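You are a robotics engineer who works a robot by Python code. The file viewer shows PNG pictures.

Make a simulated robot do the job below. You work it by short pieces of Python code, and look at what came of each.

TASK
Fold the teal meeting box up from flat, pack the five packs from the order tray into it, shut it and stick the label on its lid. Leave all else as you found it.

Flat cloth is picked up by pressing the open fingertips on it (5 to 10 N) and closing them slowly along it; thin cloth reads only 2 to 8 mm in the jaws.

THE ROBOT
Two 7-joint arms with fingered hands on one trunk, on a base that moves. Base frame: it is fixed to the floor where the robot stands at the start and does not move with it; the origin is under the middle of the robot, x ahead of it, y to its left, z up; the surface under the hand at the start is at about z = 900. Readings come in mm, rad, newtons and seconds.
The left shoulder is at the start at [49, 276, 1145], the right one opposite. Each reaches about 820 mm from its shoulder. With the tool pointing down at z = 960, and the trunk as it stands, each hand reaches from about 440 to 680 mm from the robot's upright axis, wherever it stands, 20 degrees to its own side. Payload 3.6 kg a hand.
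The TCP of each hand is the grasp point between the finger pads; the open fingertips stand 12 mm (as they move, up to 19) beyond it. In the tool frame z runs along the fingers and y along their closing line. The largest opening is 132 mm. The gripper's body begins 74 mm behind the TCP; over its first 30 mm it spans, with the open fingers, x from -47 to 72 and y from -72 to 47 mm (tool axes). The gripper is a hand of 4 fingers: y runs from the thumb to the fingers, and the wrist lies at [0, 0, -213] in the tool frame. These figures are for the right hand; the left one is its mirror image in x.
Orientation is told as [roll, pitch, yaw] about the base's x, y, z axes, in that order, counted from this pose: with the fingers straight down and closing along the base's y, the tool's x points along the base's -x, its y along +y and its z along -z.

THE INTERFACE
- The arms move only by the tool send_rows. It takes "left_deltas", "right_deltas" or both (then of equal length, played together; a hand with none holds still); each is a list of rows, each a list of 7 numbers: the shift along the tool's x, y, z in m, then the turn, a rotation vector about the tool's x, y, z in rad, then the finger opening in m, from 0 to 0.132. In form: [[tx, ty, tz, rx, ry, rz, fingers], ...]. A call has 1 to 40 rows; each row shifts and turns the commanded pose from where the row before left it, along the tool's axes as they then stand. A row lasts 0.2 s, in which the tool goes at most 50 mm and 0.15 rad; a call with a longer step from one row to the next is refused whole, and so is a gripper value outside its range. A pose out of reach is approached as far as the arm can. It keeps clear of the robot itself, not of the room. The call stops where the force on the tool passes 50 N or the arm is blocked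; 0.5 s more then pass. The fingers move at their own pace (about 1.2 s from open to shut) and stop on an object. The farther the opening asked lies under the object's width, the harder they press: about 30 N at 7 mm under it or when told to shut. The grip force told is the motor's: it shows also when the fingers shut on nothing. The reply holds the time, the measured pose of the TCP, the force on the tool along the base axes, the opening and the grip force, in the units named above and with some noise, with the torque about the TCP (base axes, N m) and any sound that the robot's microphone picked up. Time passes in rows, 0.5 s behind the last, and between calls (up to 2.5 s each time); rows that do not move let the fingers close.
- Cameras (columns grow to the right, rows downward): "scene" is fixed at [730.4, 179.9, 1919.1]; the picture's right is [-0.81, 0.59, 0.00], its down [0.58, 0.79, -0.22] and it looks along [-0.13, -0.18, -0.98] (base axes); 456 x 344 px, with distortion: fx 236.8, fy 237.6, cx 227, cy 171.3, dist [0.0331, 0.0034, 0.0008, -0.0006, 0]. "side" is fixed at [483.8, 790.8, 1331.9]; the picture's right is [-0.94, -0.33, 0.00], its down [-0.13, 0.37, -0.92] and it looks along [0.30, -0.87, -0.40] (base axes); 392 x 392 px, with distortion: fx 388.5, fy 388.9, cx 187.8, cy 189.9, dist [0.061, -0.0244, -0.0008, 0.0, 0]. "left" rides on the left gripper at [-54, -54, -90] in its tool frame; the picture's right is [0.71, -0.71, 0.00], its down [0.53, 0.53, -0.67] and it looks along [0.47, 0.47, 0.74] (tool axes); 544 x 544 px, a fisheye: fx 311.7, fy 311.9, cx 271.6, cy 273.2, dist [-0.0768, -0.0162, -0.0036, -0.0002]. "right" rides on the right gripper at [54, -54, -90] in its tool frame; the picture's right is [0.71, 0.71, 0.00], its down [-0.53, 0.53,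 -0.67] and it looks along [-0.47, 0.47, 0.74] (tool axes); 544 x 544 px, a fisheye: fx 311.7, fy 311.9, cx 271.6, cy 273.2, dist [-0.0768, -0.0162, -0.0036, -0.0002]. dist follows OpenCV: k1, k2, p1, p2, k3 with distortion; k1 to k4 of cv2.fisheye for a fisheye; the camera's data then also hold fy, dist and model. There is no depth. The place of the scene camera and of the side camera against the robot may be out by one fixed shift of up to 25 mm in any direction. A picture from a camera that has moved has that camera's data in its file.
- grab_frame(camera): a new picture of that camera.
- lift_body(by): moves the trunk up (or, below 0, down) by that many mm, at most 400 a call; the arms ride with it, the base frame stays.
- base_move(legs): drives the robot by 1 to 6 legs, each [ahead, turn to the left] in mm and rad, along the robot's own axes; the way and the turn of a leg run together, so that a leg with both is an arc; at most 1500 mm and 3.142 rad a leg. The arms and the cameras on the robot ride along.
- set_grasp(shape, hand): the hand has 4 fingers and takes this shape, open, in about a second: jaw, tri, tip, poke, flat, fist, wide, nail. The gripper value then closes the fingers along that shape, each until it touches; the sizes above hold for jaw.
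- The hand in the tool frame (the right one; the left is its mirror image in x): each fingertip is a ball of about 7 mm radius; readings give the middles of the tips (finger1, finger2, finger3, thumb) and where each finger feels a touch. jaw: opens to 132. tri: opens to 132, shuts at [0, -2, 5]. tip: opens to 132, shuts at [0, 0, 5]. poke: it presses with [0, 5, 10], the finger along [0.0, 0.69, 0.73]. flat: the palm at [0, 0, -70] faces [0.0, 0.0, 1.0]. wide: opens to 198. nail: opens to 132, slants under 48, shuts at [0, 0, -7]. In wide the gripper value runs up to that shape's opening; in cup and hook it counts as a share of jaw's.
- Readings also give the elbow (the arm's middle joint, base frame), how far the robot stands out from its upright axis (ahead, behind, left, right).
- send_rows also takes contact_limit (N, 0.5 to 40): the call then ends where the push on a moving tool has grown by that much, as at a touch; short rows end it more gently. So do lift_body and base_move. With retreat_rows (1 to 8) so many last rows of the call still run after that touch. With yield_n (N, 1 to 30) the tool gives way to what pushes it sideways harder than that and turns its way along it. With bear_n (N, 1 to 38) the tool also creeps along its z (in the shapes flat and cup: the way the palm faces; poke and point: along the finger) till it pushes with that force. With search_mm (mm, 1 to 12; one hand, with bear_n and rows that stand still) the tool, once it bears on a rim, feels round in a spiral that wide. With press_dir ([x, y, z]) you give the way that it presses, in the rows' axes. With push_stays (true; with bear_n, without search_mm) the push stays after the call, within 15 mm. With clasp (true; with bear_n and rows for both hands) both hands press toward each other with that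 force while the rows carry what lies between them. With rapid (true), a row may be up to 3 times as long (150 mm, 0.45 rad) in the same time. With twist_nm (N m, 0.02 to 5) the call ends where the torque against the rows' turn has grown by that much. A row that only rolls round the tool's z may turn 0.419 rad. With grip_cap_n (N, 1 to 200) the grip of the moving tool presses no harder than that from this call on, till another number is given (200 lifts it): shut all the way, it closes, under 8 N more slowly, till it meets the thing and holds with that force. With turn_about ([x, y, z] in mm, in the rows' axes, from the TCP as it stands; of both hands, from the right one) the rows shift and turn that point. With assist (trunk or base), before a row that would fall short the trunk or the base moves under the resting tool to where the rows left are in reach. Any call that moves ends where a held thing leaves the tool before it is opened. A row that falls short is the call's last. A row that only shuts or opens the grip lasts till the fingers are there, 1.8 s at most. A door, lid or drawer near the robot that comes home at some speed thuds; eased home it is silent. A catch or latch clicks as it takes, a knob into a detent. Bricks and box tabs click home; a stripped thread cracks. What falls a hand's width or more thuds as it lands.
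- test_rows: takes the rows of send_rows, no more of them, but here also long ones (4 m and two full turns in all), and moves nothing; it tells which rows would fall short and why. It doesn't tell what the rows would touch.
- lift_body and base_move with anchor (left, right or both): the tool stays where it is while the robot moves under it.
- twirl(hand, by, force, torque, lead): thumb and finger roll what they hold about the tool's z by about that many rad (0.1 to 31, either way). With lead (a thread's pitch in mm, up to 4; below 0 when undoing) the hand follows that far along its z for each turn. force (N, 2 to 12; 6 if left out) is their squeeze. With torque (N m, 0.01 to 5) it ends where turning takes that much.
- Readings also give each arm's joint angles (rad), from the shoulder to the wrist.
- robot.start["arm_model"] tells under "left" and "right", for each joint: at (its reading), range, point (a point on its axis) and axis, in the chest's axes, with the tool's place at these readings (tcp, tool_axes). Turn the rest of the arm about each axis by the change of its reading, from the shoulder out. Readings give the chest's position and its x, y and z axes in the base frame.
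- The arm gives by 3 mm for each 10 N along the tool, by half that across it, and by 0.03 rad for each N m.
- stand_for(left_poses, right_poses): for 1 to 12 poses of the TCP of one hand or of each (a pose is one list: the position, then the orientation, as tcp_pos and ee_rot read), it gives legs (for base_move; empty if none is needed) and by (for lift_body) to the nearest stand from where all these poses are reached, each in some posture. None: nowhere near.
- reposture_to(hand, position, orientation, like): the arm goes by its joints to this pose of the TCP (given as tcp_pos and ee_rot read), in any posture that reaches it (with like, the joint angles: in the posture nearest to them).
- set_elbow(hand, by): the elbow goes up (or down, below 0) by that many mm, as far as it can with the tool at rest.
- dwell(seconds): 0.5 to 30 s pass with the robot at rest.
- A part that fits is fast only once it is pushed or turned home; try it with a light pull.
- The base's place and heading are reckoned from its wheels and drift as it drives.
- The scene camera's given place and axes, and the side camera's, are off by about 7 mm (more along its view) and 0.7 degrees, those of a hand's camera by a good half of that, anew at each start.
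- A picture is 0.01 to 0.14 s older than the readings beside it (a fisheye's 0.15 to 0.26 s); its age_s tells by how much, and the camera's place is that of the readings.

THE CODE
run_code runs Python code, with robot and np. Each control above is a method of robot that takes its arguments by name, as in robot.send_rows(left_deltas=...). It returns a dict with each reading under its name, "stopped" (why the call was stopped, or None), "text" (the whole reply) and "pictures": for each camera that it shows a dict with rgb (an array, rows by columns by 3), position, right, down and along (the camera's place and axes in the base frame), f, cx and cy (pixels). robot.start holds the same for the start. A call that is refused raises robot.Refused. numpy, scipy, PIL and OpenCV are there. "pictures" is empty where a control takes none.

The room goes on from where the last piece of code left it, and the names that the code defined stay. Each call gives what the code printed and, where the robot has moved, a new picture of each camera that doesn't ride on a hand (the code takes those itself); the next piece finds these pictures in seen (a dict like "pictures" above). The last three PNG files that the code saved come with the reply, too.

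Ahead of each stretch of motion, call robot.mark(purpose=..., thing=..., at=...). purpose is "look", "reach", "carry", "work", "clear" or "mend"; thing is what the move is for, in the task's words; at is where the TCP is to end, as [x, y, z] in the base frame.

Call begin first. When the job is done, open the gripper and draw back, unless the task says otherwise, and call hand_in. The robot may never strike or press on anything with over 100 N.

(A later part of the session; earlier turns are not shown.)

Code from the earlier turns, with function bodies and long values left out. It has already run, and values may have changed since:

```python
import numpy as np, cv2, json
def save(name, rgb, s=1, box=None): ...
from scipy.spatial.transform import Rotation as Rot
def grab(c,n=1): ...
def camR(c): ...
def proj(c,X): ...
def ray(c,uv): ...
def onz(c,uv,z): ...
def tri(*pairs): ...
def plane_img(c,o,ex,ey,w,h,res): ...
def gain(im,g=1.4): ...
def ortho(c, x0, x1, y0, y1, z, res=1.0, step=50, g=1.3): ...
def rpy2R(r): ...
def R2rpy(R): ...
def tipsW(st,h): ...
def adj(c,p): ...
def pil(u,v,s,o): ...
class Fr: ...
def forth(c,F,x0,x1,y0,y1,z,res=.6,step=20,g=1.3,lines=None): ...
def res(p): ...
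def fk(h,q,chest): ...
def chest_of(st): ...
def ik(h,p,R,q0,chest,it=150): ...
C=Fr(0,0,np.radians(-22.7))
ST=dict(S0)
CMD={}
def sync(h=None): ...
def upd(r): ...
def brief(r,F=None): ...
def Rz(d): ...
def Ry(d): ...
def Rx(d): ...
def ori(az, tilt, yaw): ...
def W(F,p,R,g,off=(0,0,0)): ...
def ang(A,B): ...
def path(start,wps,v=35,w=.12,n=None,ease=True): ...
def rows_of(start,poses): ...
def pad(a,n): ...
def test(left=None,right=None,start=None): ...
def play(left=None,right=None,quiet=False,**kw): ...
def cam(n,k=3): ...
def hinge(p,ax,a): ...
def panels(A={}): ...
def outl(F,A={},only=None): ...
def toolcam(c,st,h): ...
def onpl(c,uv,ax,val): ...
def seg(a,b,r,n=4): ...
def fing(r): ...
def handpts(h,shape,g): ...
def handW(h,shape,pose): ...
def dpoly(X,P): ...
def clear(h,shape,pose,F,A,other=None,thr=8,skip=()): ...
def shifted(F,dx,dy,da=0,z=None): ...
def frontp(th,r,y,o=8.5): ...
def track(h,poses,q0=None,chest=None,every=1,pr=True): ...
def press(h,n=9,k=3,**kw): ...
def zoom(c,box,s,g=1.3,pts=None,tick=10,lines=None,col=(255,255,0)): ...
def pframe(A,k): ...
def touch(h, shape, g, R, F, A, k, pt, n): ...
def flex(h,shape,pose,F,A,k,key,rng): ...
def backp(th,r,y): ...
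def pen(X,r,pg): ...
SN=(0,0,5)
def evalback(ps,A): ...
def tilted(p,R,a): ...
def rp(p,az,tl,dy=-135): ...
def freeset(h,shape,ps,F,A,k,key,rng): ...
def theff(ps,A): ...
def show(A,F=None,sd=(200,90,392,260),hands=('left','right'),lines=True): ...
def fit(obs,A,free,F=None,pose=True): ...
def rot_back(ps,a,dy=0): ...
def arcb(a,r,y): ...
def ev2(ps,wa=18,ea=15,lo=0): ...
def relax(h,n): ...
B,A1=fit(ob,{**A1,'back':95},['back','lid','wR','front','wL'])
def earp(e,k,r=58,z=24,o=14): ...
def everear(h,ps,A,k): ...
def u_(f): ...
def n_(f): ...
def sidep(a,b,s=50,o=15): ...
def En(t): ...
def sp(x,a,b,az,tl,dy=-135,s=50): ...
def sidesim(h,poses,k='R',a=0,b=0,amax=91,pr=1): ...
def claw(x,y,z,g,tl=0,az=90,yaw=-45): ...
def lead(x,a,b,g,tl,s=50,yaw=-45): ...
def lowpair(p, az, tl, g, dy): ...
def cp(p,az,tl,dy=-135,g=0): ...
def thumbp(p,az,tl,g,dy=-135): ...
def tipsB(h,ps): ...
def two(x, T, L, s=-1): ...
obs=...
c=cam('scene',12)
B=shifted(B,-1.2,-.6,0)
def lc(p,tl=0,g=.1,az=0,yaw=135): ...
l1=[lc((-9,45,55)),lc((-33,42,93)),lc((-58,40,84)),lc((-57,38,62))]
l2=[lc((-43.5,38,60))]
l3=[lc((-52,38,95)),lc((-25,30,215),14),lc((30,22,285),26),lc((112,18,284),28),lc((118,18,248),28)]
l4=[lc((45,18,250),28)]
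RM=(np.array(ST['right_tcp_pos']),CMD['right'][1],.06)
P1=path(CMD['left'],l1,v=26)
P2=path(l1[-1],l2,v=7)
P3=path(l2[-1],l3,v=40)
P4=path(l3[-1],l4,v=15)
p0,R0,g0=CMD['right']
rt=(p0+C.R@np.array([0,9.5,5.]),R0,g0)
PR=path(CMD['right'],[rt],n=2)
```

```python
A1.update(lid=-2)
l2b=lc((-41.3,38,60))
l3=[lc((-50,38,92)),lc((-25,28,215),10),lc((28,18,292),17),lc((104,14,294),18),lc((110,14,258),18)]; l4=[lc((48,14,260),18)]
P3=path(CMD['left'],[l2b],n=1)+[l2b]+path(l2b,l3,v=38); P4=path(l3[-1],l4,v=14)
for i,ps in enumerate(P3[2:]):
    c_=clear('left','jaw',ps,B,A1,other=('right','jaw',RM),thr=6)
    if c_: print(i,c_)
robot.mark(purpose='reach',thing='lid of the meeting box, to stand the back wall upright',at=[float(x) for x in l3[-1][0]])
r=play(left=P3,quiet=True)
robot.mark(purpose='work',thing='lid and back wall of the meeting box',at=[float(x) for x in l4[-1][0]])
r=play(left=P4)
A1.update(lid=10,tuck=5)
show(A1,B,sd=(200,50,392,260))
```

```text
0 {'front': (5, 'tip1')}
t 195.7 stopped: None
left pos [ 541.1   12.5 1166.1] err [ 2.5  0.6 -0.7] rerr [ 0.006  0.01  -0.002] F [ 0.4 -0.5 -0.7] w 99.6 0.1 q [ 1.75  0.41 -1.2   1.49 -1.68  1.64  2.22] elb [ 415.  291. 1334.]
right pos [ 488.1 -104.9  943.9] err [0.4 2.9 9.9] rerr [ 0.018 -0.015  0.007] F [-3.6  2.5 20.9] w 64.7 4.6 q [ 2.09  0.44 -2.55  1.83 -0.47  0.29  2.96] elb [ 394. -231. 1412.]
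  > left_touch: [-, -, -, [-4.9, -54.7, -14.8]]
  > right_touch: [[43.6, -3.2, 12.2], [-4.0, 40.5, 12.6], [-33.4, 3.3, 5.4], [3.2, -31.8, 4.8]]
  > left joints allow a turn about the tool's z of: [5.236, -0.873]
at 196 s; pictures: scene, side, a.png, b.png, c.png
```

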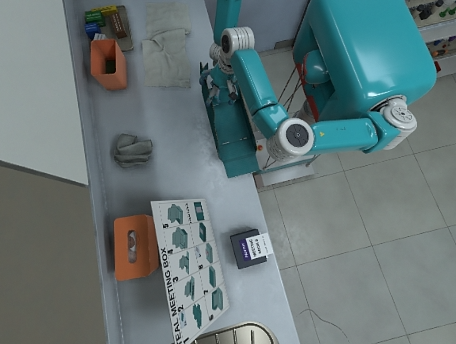

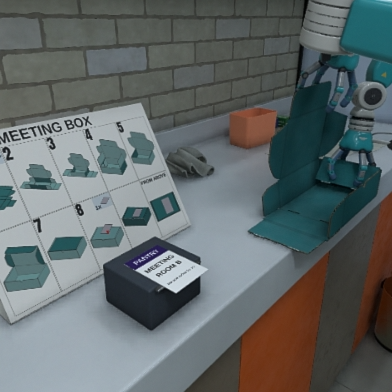

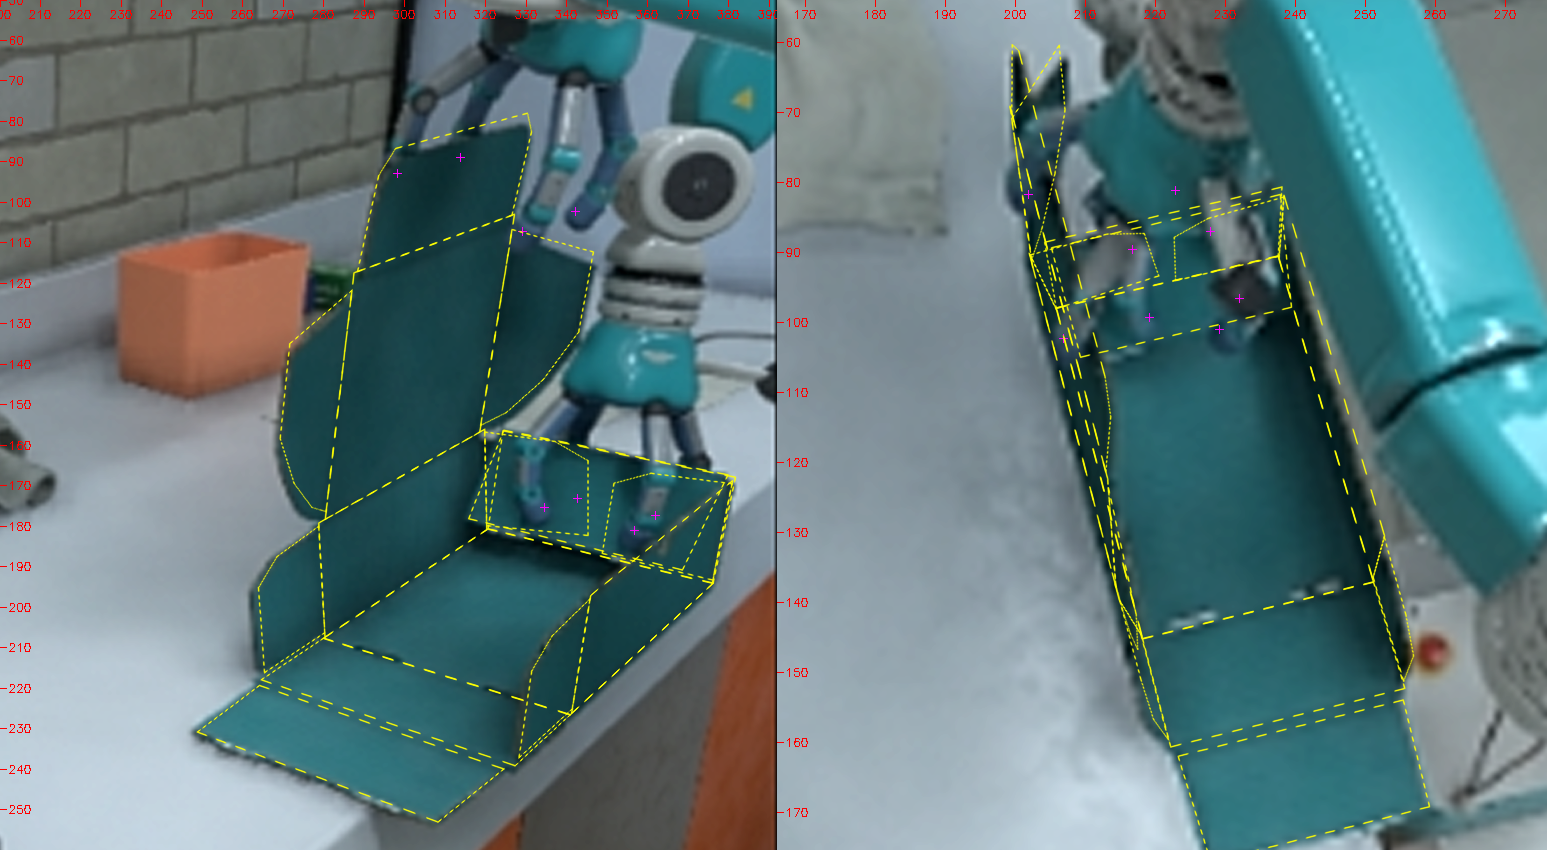

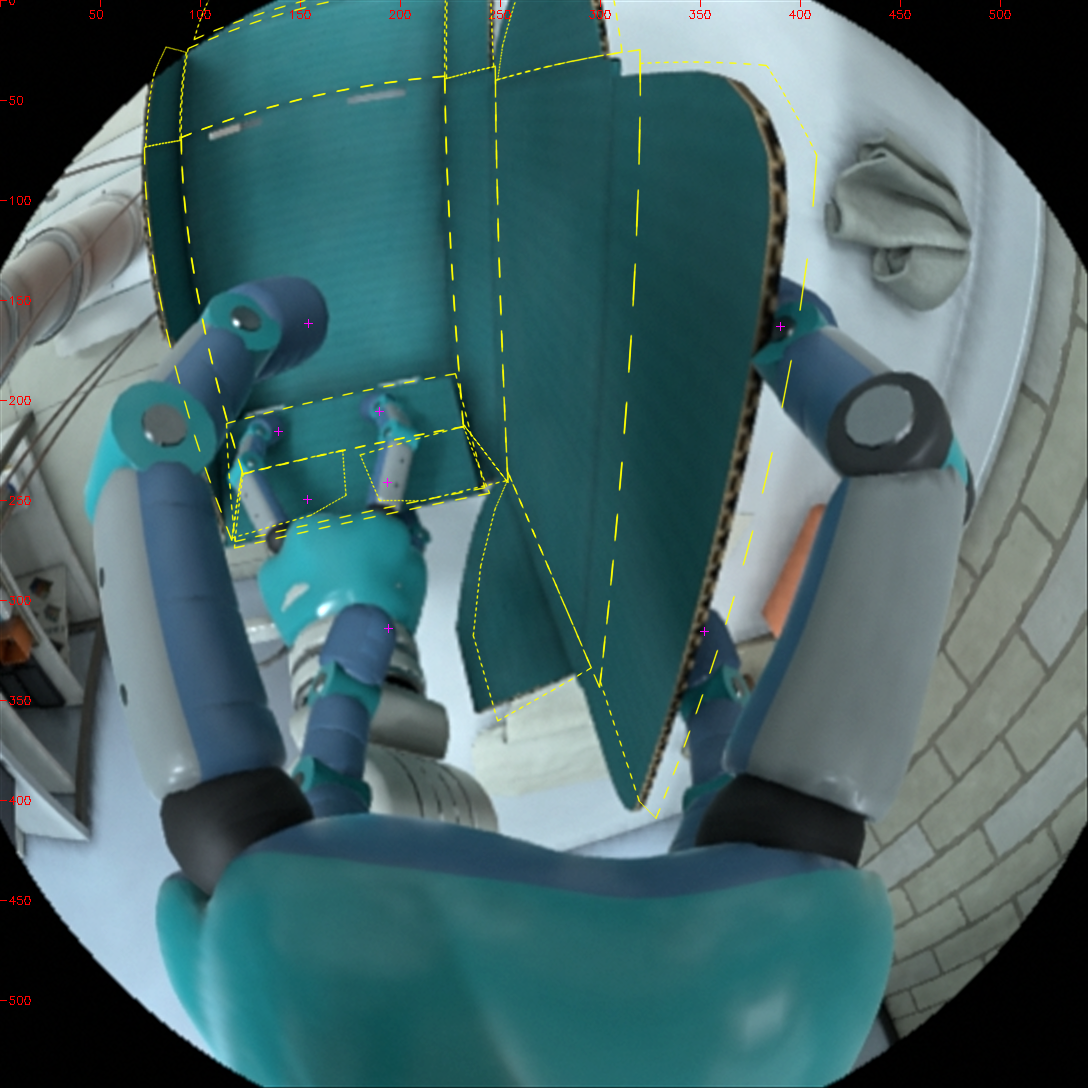

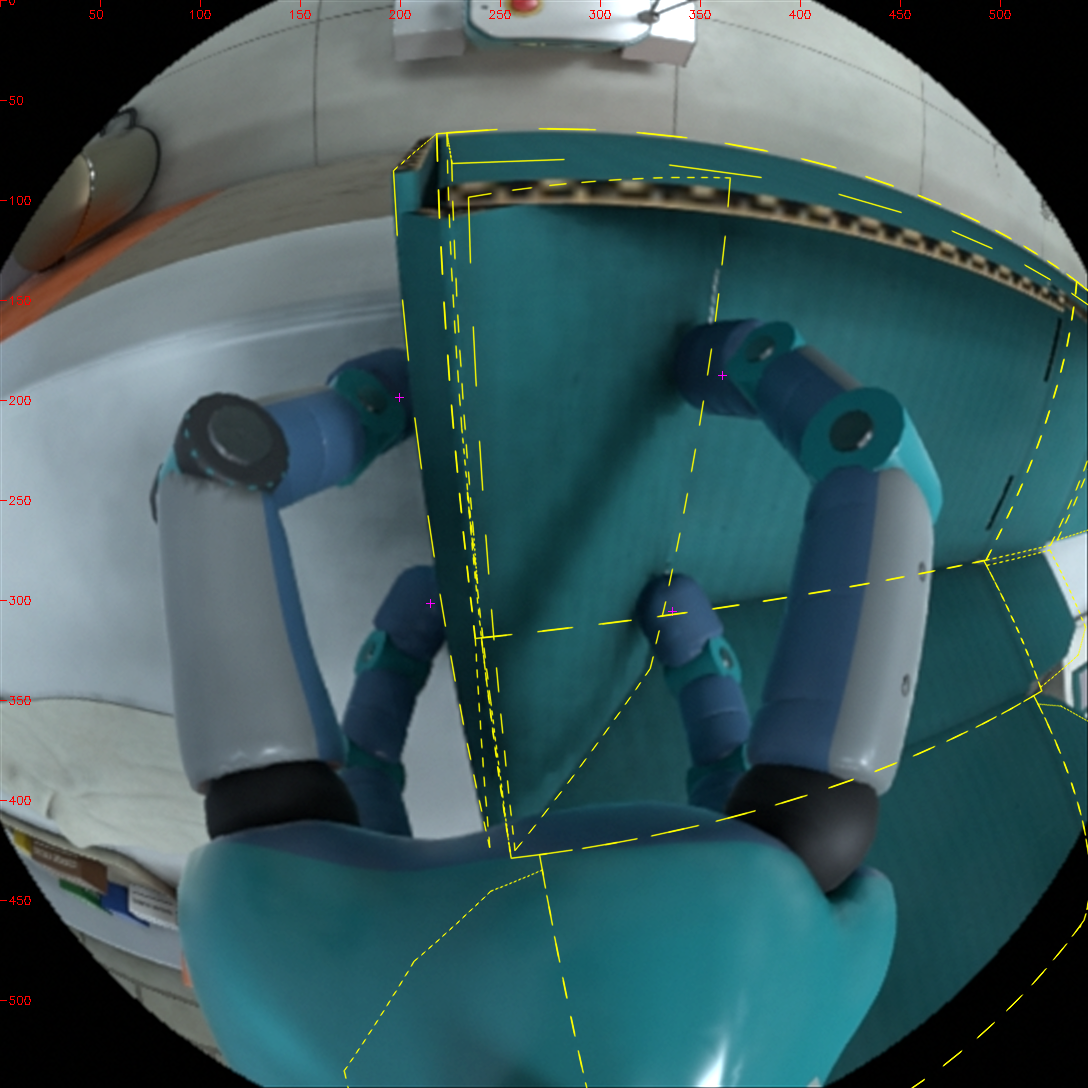

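```python
rt=two(-12,(-130,42),(-68,51)); print(rt[2])
l5=lc((26,14,260),18)
robot.mark(purpose='work',thing='lid and back wall of the meeting box',at=[float(x) for x in l5[0]])
r=play(left=path(CMD['left'],[l5],n=5),right=path(CMD['right'],[rt],n=3))
print(B.l(tipsW(ST,'right')).round().tolist())
A1.update(lid=7,tuck=5,back=89,front=92,inR=130)
show(A1,B,sd=(200,50,392,260))
```

```text
0.07460022573334675
t 197.8 stopped: None
left pos [ 518.8   12.6 1166.8] err [2.3 1.  0. ] rerr [ 0.006  0.01  -0.002] F [ 0.6 -0.5  0.6] w 99.6 0.0 q [ 1.76  0.42 -1.19  1.58 -1.67  1.66  2.3 ] elb [ 417.  296. 1337.]
right pos [ 480.8 -102.7  955.2] err [-0.5 -0.2  1.8] rerr [-0.003  0.005  0.003] F [0.1 1.8 1.6] w 75.6 0.0 q [ 2.13  0.44 -2.54  1.85 -0.44  0.31  2.98] elb [ 382. -227. 1421.]
  > right_touch: [-, [-3.6, 45.1, 12.3], -, -]
  > left joints allow a turn about the tool's z of: [5.236, -0.698]
  > right joints allow a turn about the tool's z of: [0.0, -6.283]
[[-44.0, -69.0, 52.0], [19.0, -68.0, 53.0], [19.0, -130.0, 42.0], [-44.0, -130.0, 44.0]]
at 198 s; pictures: scene, side, a.png, b.png, c.png
```

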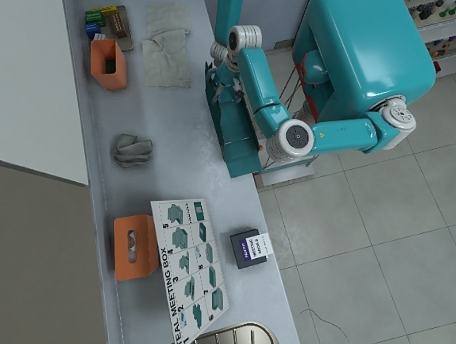

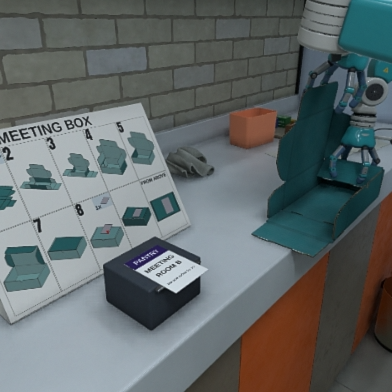

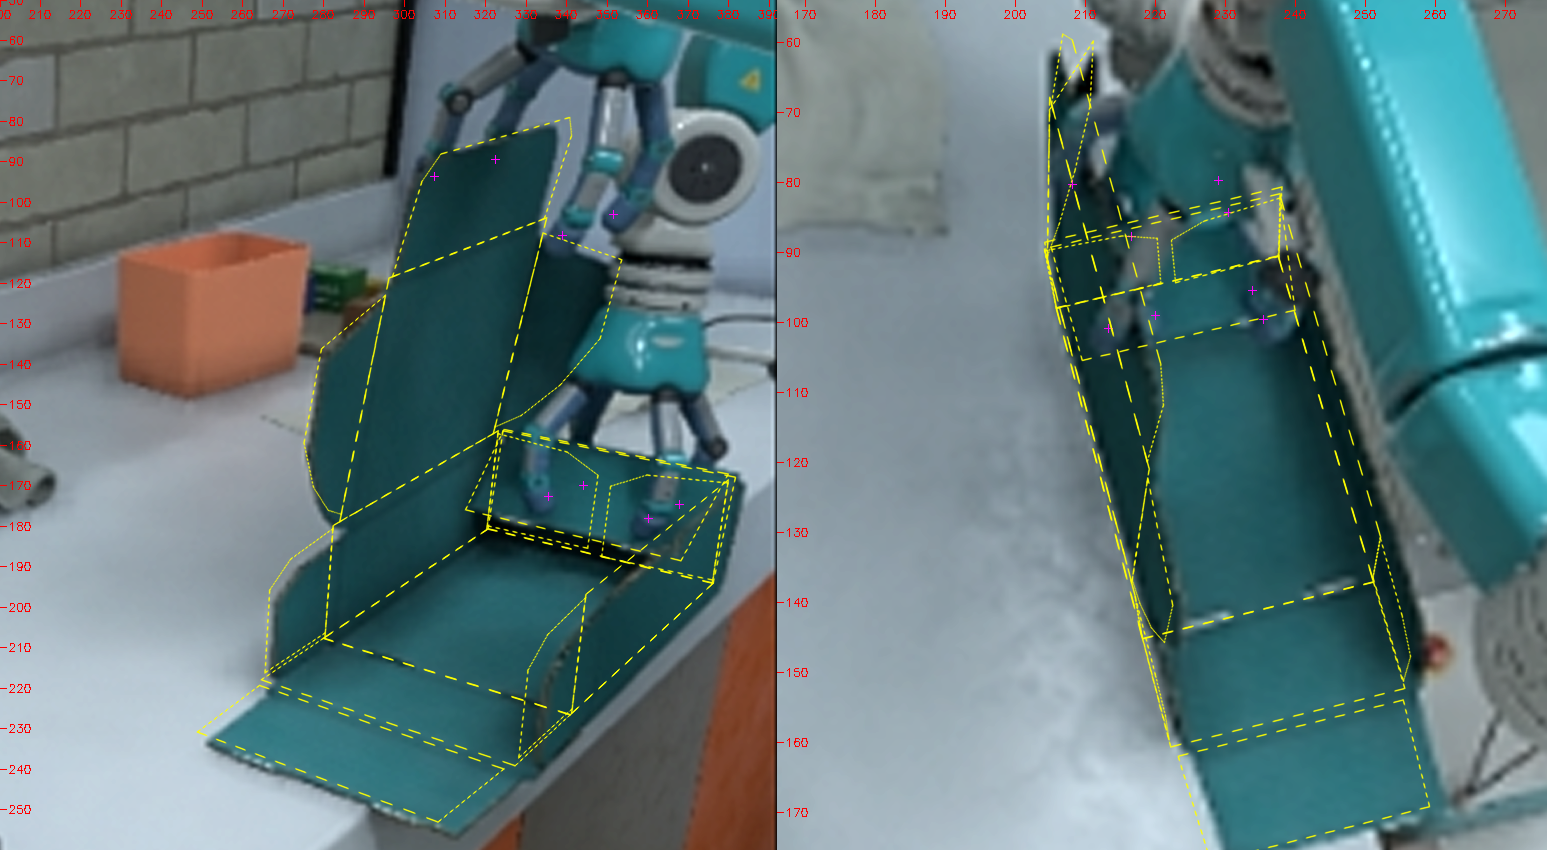

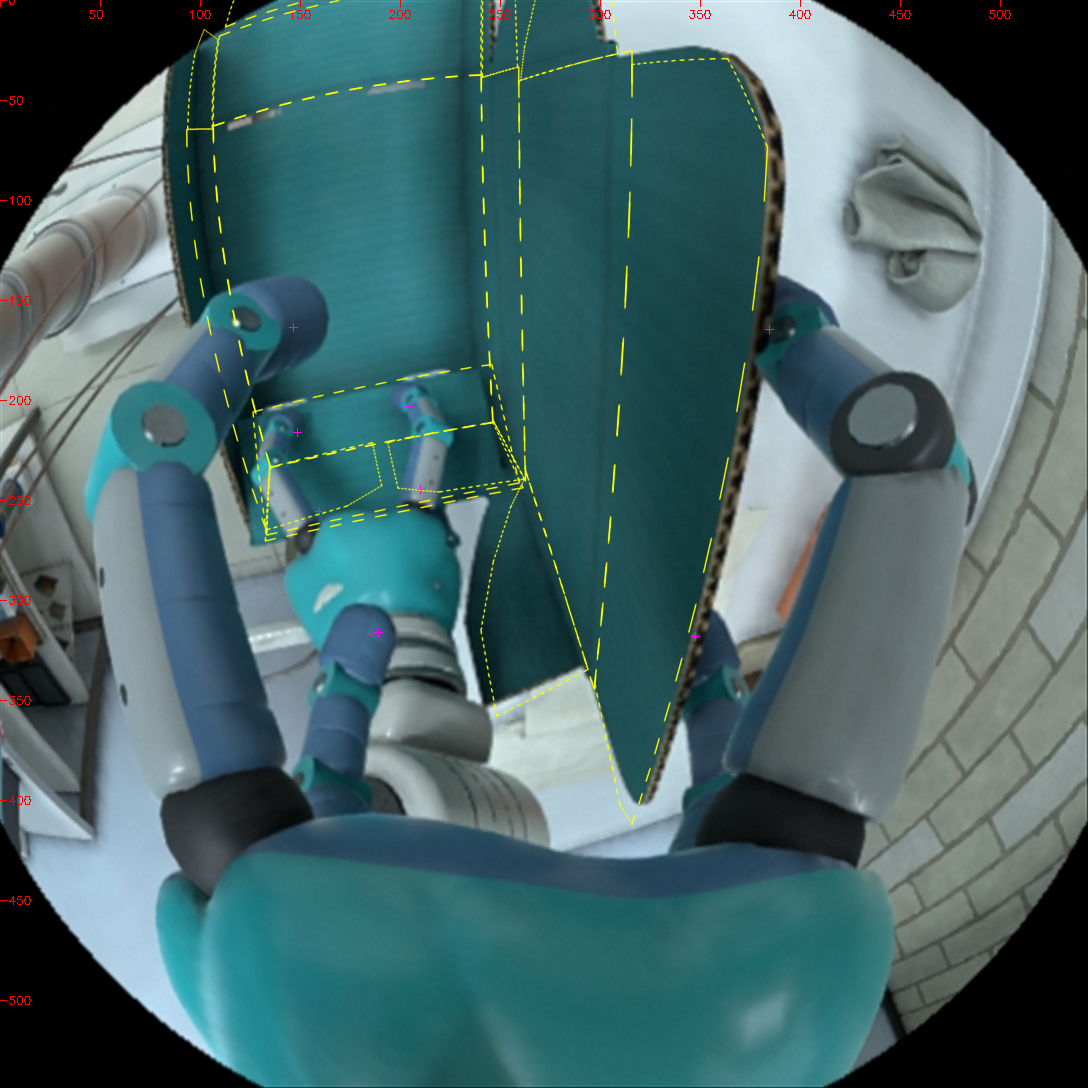

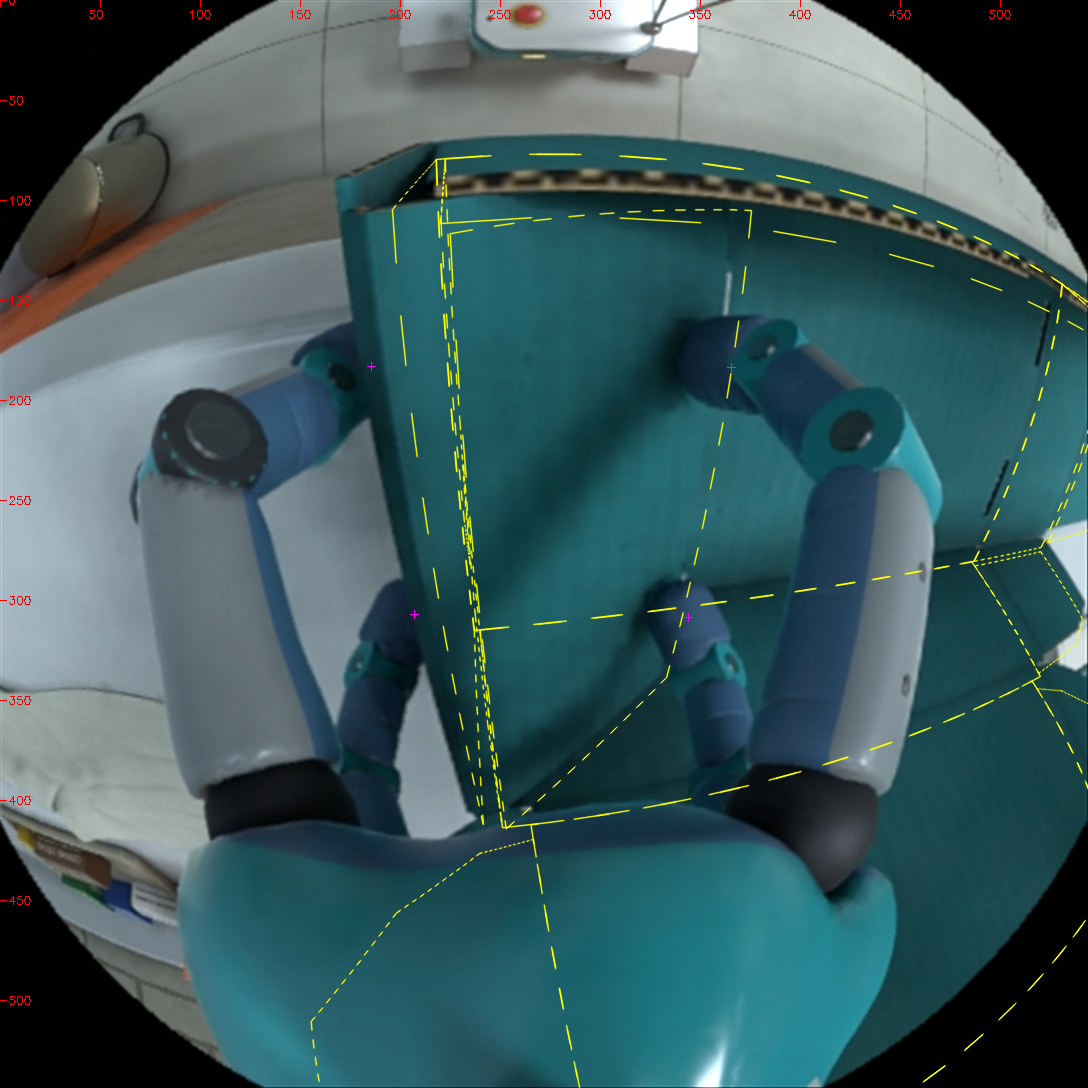

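```python
obs=[('r',440,188,'front',0),('r',800,205,'front',(0,3)),('r',425,145,'floor',0),('r',700,140,'floor',(0,3)),('r',730,240,'inR',(2,3)),('r',600,745,'inR',(1,2)),('r',343,178,'outR',3),('r',410,600,'outR',(2,3)),('r',800,578,'floor',(1,2)),('r',962,553,'floor',2),
('d',205,743,'inL',2),('d',455,836,'inL',3),('d',340,527,'back',2),('r',800,778,'back',(1,2)),('l',463,130,'floor',(1,2)),('l',500,200,'back',(1,2)),('l',608,70,'lid',(1,2)),('l',595,600,'lid',(1,2)),('l',772,200,'tuck',(2,3))]
B2,A2=fit(obs,dict(A1,outR=84),['front','outR','inR','back','lid','tuck'])
show(A2,B2,sd=(200,50,392,260))
```

```text
shift [-6.1  0.1  0.7] {'front': 92.6, 'outR': 84.0, 'inR': 131.6, 'back': 89.1, 'lid': 6.1, 'tuck': 1.0} C [486.1  -2.6 902. ] 1.3
res [[-0.9, 0.4], [0.2, 0.0], [1.5, -0.9], [-1.1, 0.0], [-1.0, 0.0], [3.1, 0.0], [0.0, 0.1], [-0.1, 0.0], [-0.7, 0.0], [9.2, -1.9], [2.0, -2.0], [0.4, -3.0], [1.4, 0.6], [4.7, 0.0], [-3.4, 0.0], [-2.3, 0.0], [-0.3, 0.0], [0.5, 0.0], [0.0, 0.0]]
at 198 s; pictures: a.png, b.png, c.png
```

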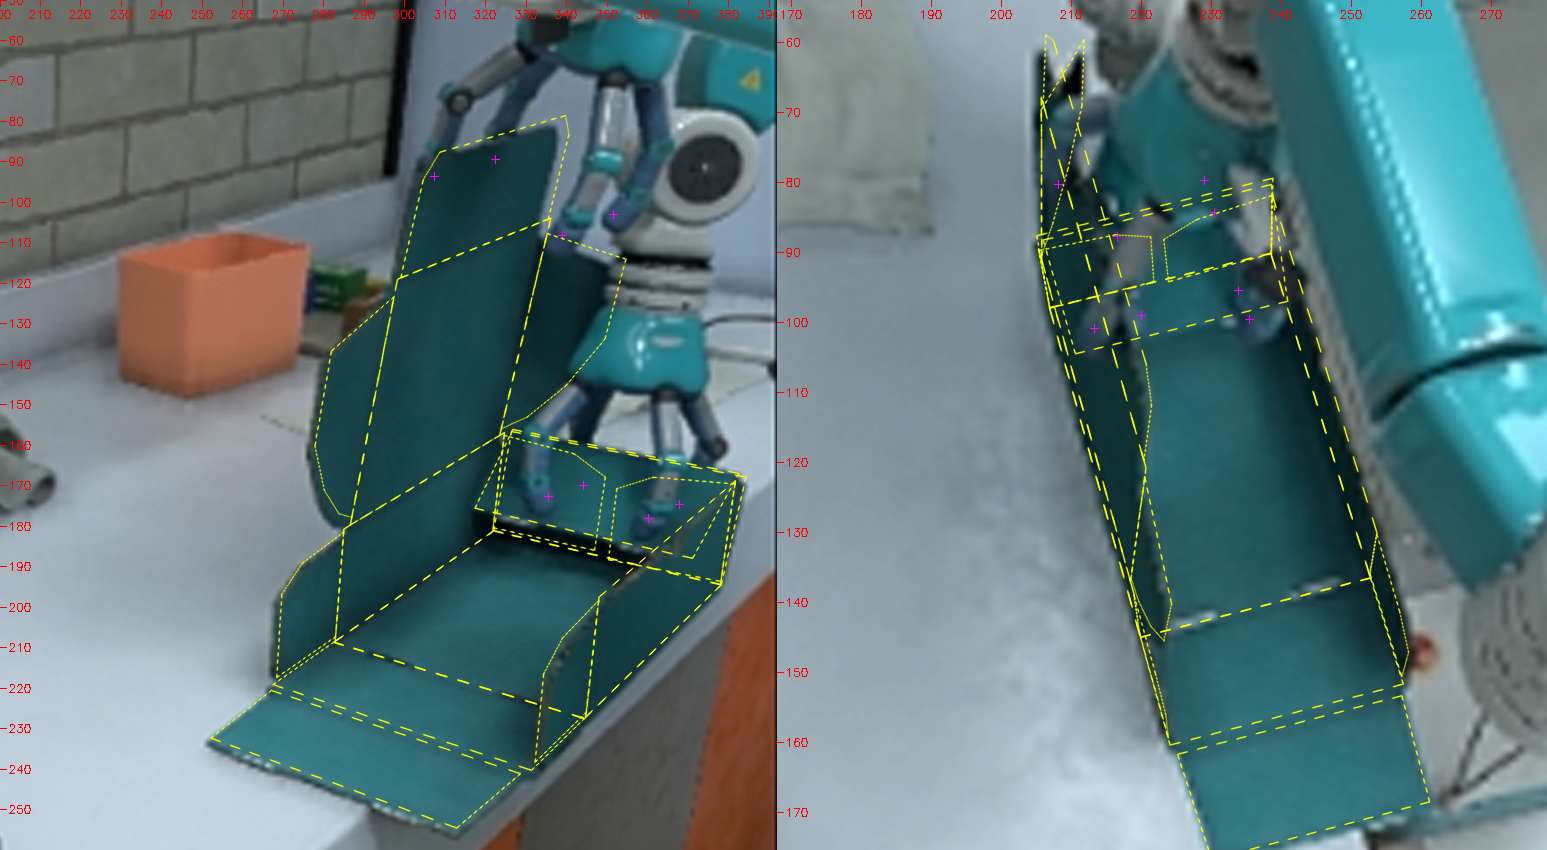

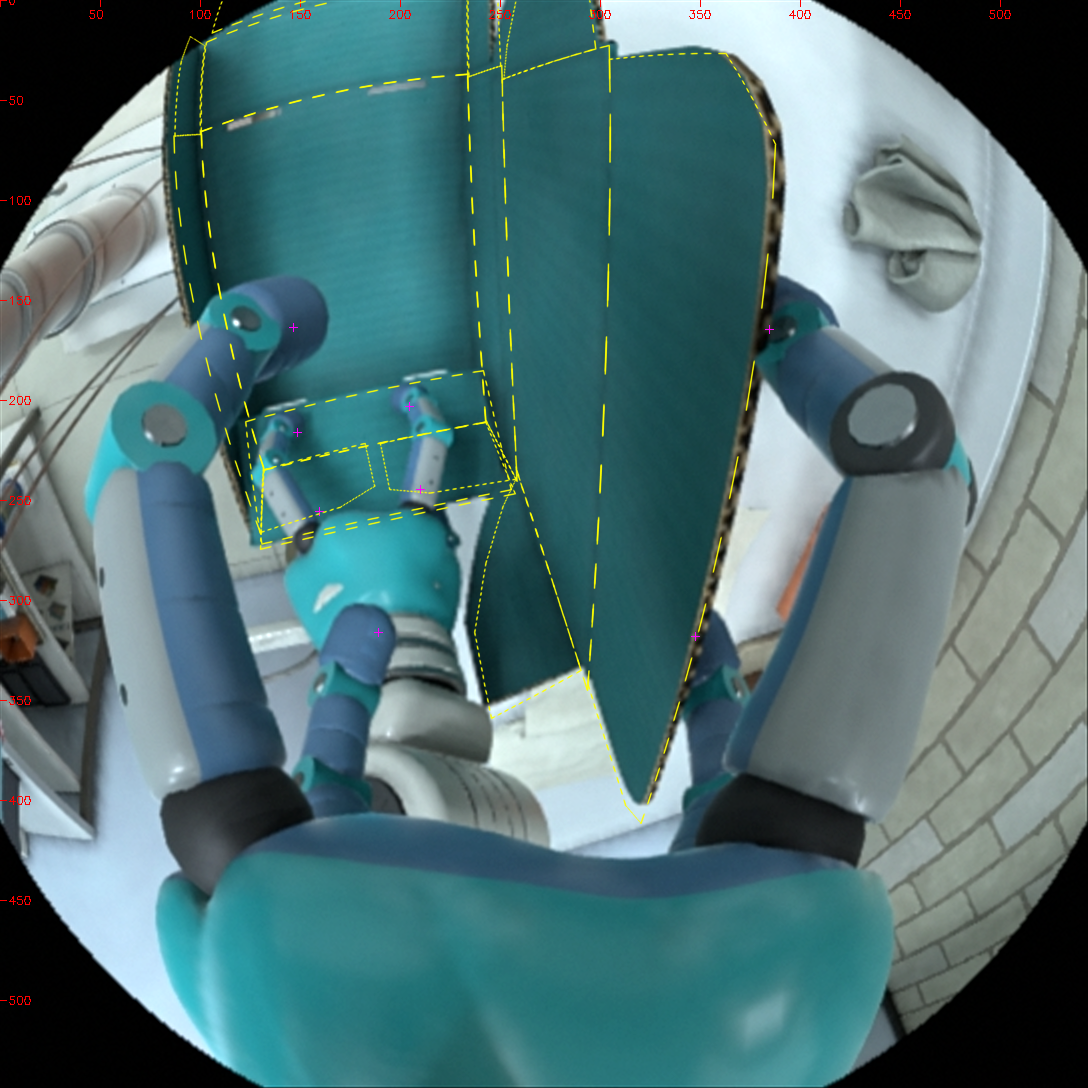

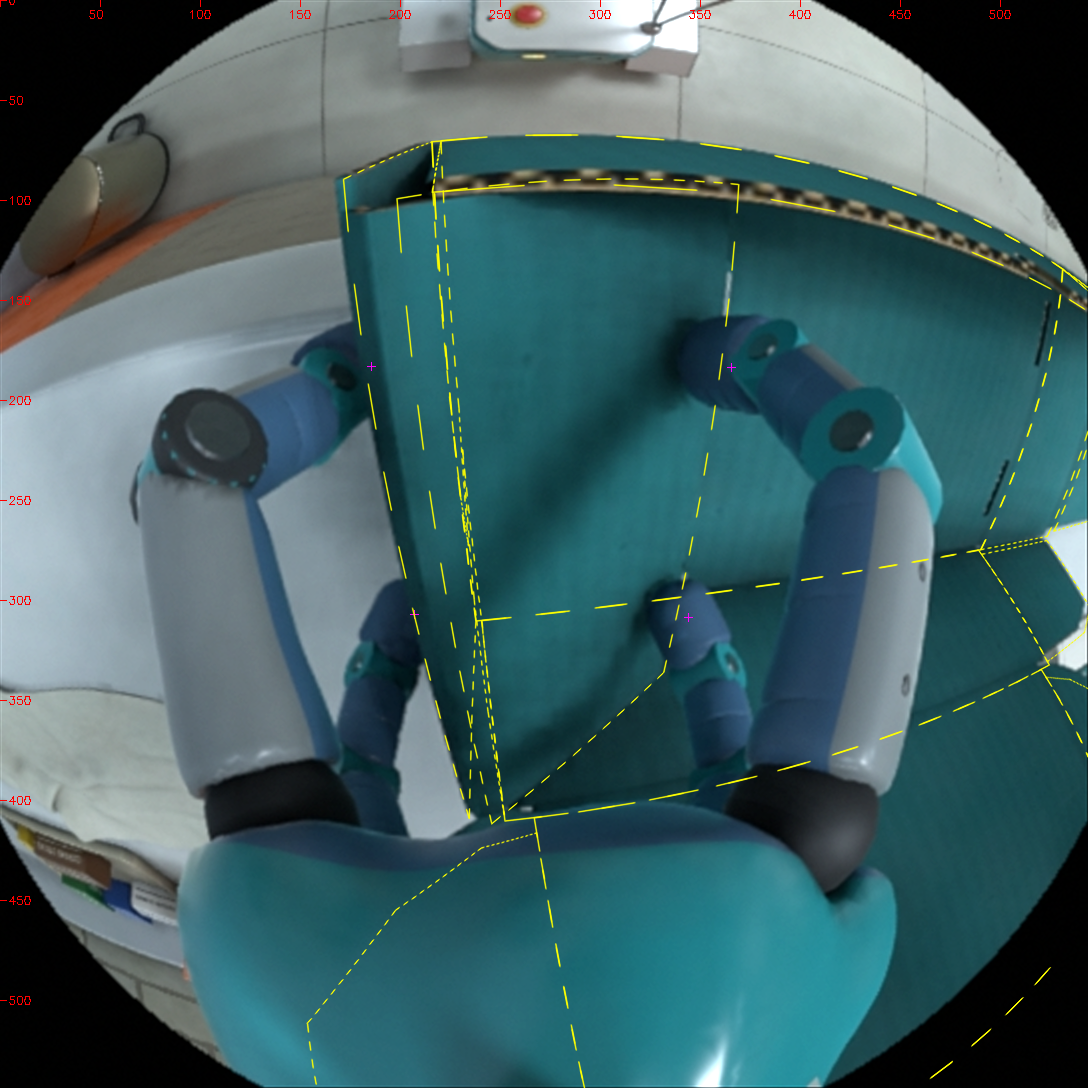

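```python
B,A1=B2,A2
wd=[two(-6,(-127.5,35),(-73,43)),two(-5,(-127,25),(-91,30)),claw(-4,-114,22,.012,8)]
robot.mark(purpose='work',thing='right inner panel of the meeting box, tabs into the slots',at=[float(x) for x in wd[-1][0]])
P=path(CMD['right'],wd,v=7,w=.1,n=9)
r=play(right=P+[(wd[-1][0],wd[-1][1],0)]*2,contact_limit=25)
print(B.l(tipsW(ST,'right')).round().tolist()); print([l for l in r['text'].split('\n') if 'sound' in l.lower() or 'click' in l.lower()])
A1.update(outR=90,inR=180,back=90,front=91)
show(A1,B,sd=(200,50,392,260))
```

```text
t 200.2 stopped: None
left pos [ 519.2   12.4 1166.2] err [ 2.7  0.8 -0.6] rerr [ 0.006  0.01  -0.001] F [ 0.9 -0.6  0.3] w 100.3 0.1 q [ 1.76  0.42 -1.19  1.57 -1.66  1.66  2.3 ] elb [ 415.  294. 1337.]
right pos [ 483.8 -115.9  934. ] err [-0.9  1.5  5. ] rerr [-0.014 -0.004  0.008] F [-2.8  3.9 10.9] w 37.9 29.8 q [ 2.08  0.44 -2.56  1.83 -0.51  0.29  2.99] elb [ 391. -235. 1406.]
  > left_mean force: [1.37, -1.66, 0.68]
  > left_touch: [-, -, [56.8, 3.8, -30.6], -]
  > right_mean force: [-1.91, 5.84, 11.01]
  > right_touch: [[3.8, -2.0, 1.1], [-1.9, 3.0, 0.2], [-14.9, 2.6, 4.9], [2.1, -17.1, 0.9]]
  > right joints allow a turn about the tool's z of: [0.0, -6.283]
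[[-10.0, -109.0, 36.0], [-0.0, -108.0, 37.0], [8.0, -126.0, 29.0], [-19.0, -127.0, 29.0]]
[]
at 200 s; pictures: scene, side, a.png, b.png, c.png
```

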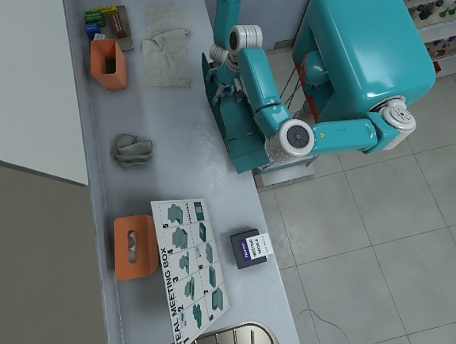

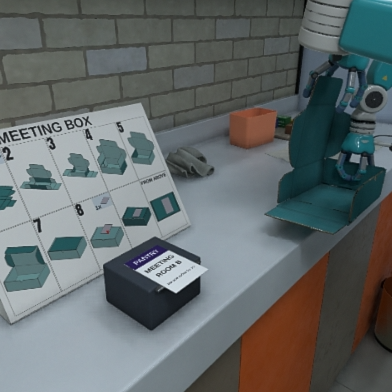

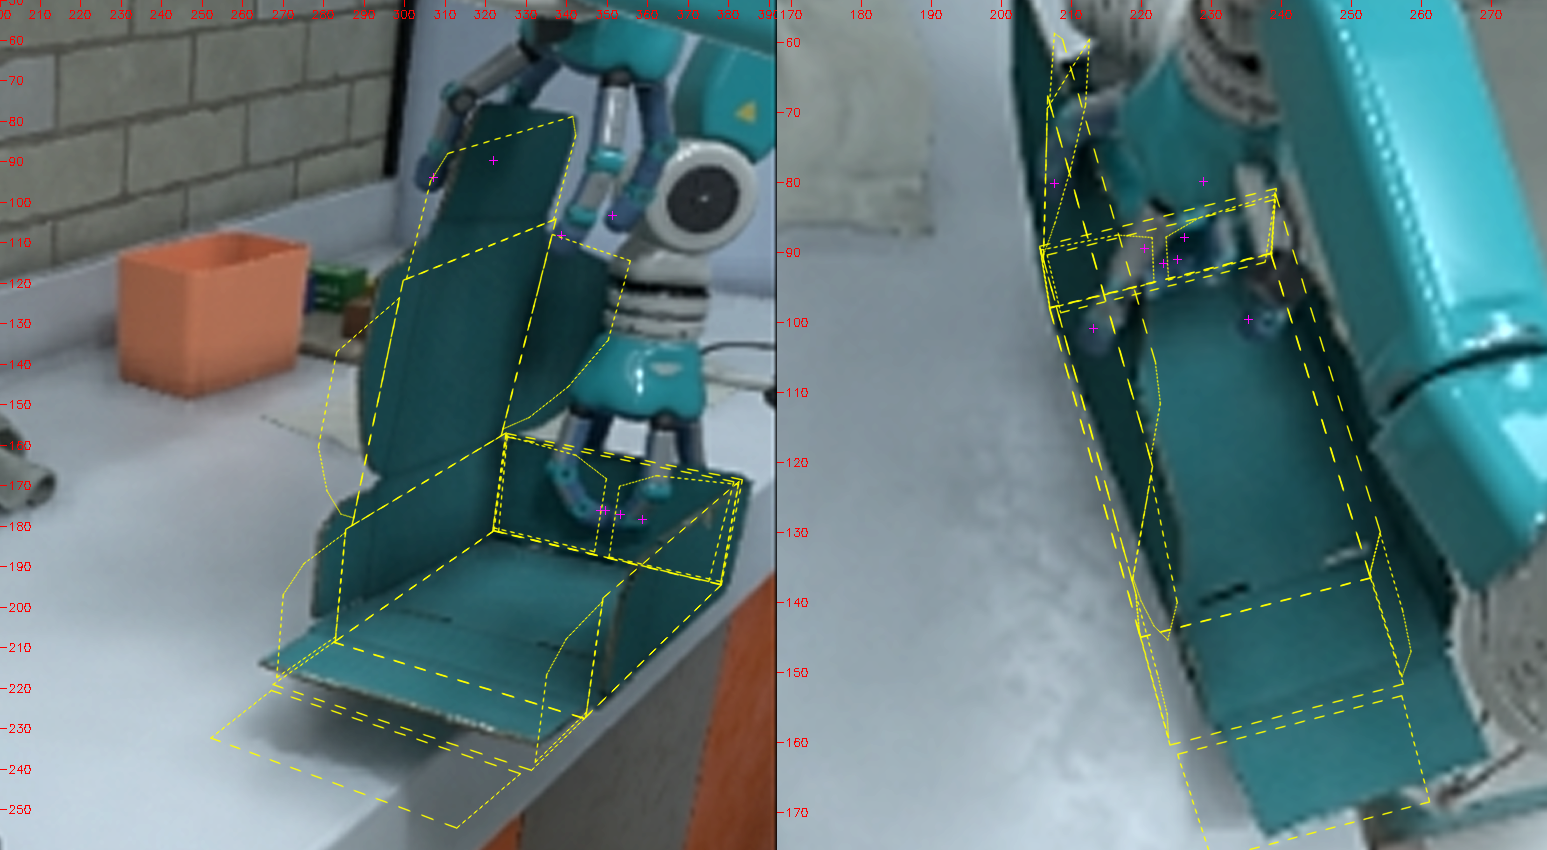

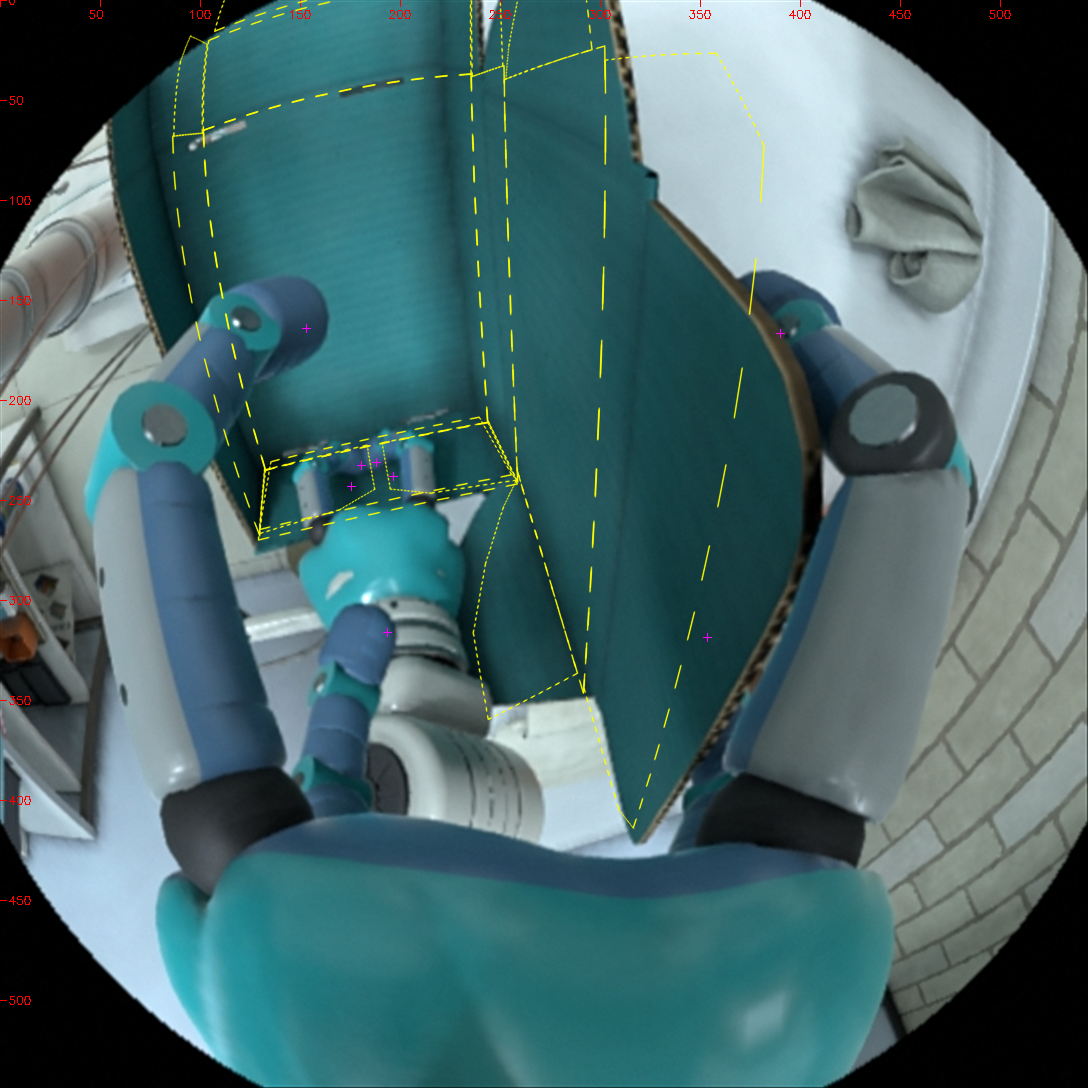

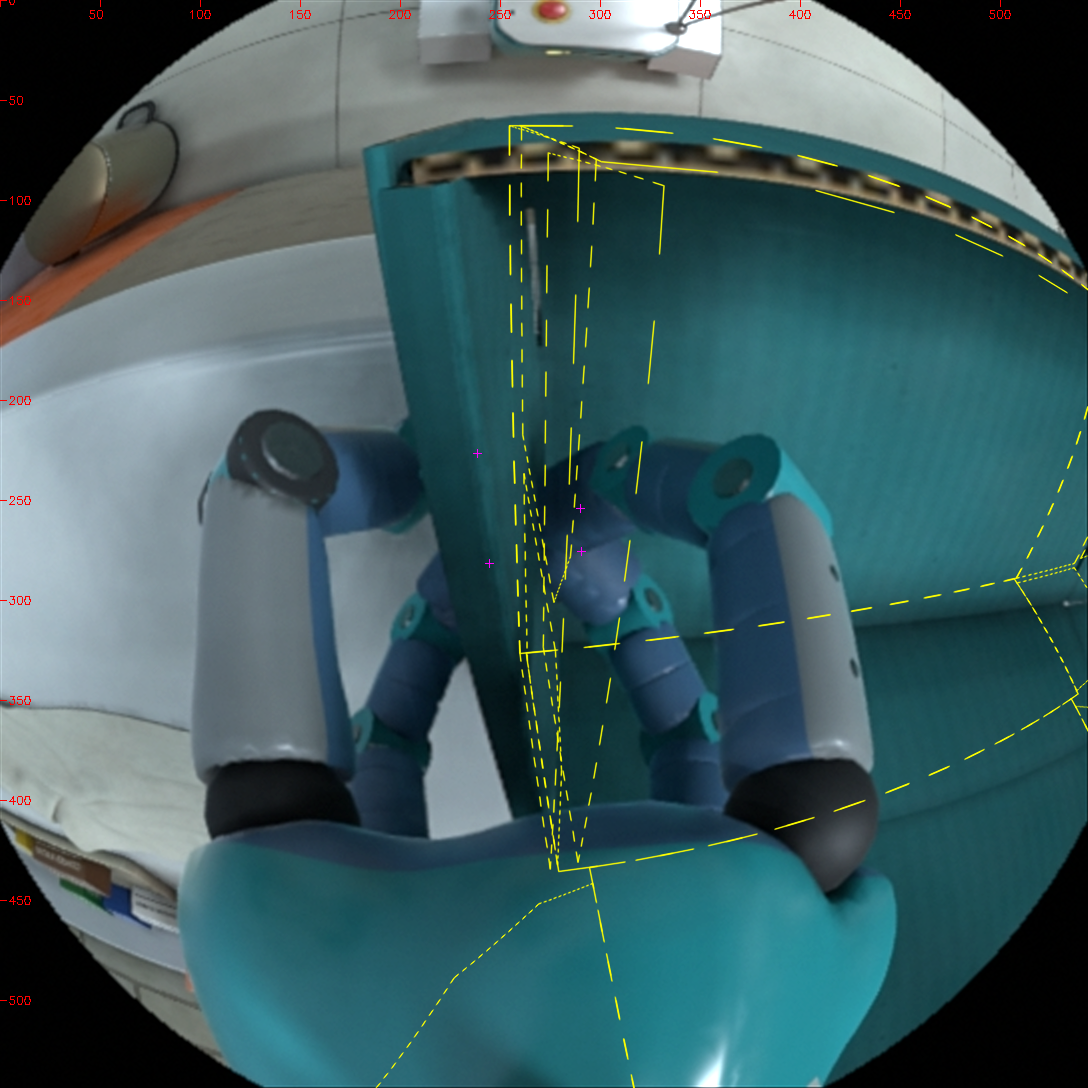

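```python
print(r['text']); print([k for k in r.keys()])
c=cam('right',6); save('a.png',zoom(c,(180,50,340,230),6,tick=10,g=2.2))
c=cam('left',6); save('b.png',zoom(c,(115,185,275,285),10,tick=10,g=2))
```

```text
time_s: 200.2
left_tcp_pos: [483.8, -188.9, 1166.2]
left_ee_rot: [-0.223, 0.209, 1.945]
left_contact_force: [0.6, -0.9, 0.3]
left_mean force: [1.37, -1.66, 0.68]
left_wrist_torque: [0.02, 0.01, 0.03]
left_grip_width: 100.3
left_grasp_force: 0.1
left_shape: jaw
left_fingertips: [[-57.6, 0.6, 5.1], [0.5, 55.7, 6.5], [57.2, 0.3, 5.8], [0.4, -56.3, 5.3]]
left_touch: [-, -, [56.8, 3.8, -30.6], -]
left_joint angles: [1.759, 0.422, -1.187, 1.573, -1.665, 1.663, 2.297]
left_elbow: [496.8, 111.1, 1337.0]
right_tcp_pos: [401.6, -293.6, 934.0]
right_ee_rot: [0.092, 0.086, -1.147]
right_contact_force: [-1.1, 4.7, 10.9]
right_mean force: [-1.91, 5.84, 11.01]
right_wrist_torque: [-0.34, 0.04, 0.07]
right_grip_width: 37.9
right_grasp_force: 29.8
right_shape: jaw
right_fingertips: [[6.7, -0.1, -3.4], [0.3, 7.2, -4.1], [-18.3, 0.0, 1.0], [0.2, -19.5, 1.0]]
right_touch: [[3.8, -2.0, 1.1], [-1.9, 3.0, 0.2], [-14.9, 2.6, 4.9], [2.1, -17.1, 0.9]]
right_joint angles: [2.084, 0.436, -2.562, 1.834, -0.511, 0.293, 2.988]
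right_elbow: [270.2, -368.2, 1405.7]
right joints allow a turn about the tool's z of: [0.0, -6.283]
trunk travel left (down, up): [-523.0, 153.0]
robot x, y, heading: [76.0, -1.0, -0.395]
stands out: [503.0, 250.0, 351.0, 339.0]
chest position: [74.4, 0.6, 1244.2]
chest axes: [[0.9222, -0.3866, -0.007], [0.3866, 0.9222, -0.0006], [0.0067, -0.0021, 1.0]]
['stopped', 'text', 'time_s', 'left_tcp_pos', 'left_ee_rot', 'left_contact_force', 'left_mean force', 'left_wrist_torque', 'left_grip_width', 'left_grasp_force', 'left_shape', 'left_fingertips', 'left_touch', 'left_joint angles', 'left_elbow', 'right_tcp_pos', 'right_ee_rot', 'right_contact_force', 'right_mean force', 'right_wrist_torque', 'right_grip_width', 'right_grasp_force', 'right_shape', 'right_fingertips', 'right_touch', 'right_joint angles', 'right_elbow', "right joints allow a turn about the tool's z of", 'trunk travel left (down, up)', 'robot x, y, heading', 'stands out', 'chest position', 'chest axes', 'pictures']
at 200 s; pictures: a.png, b.png
```

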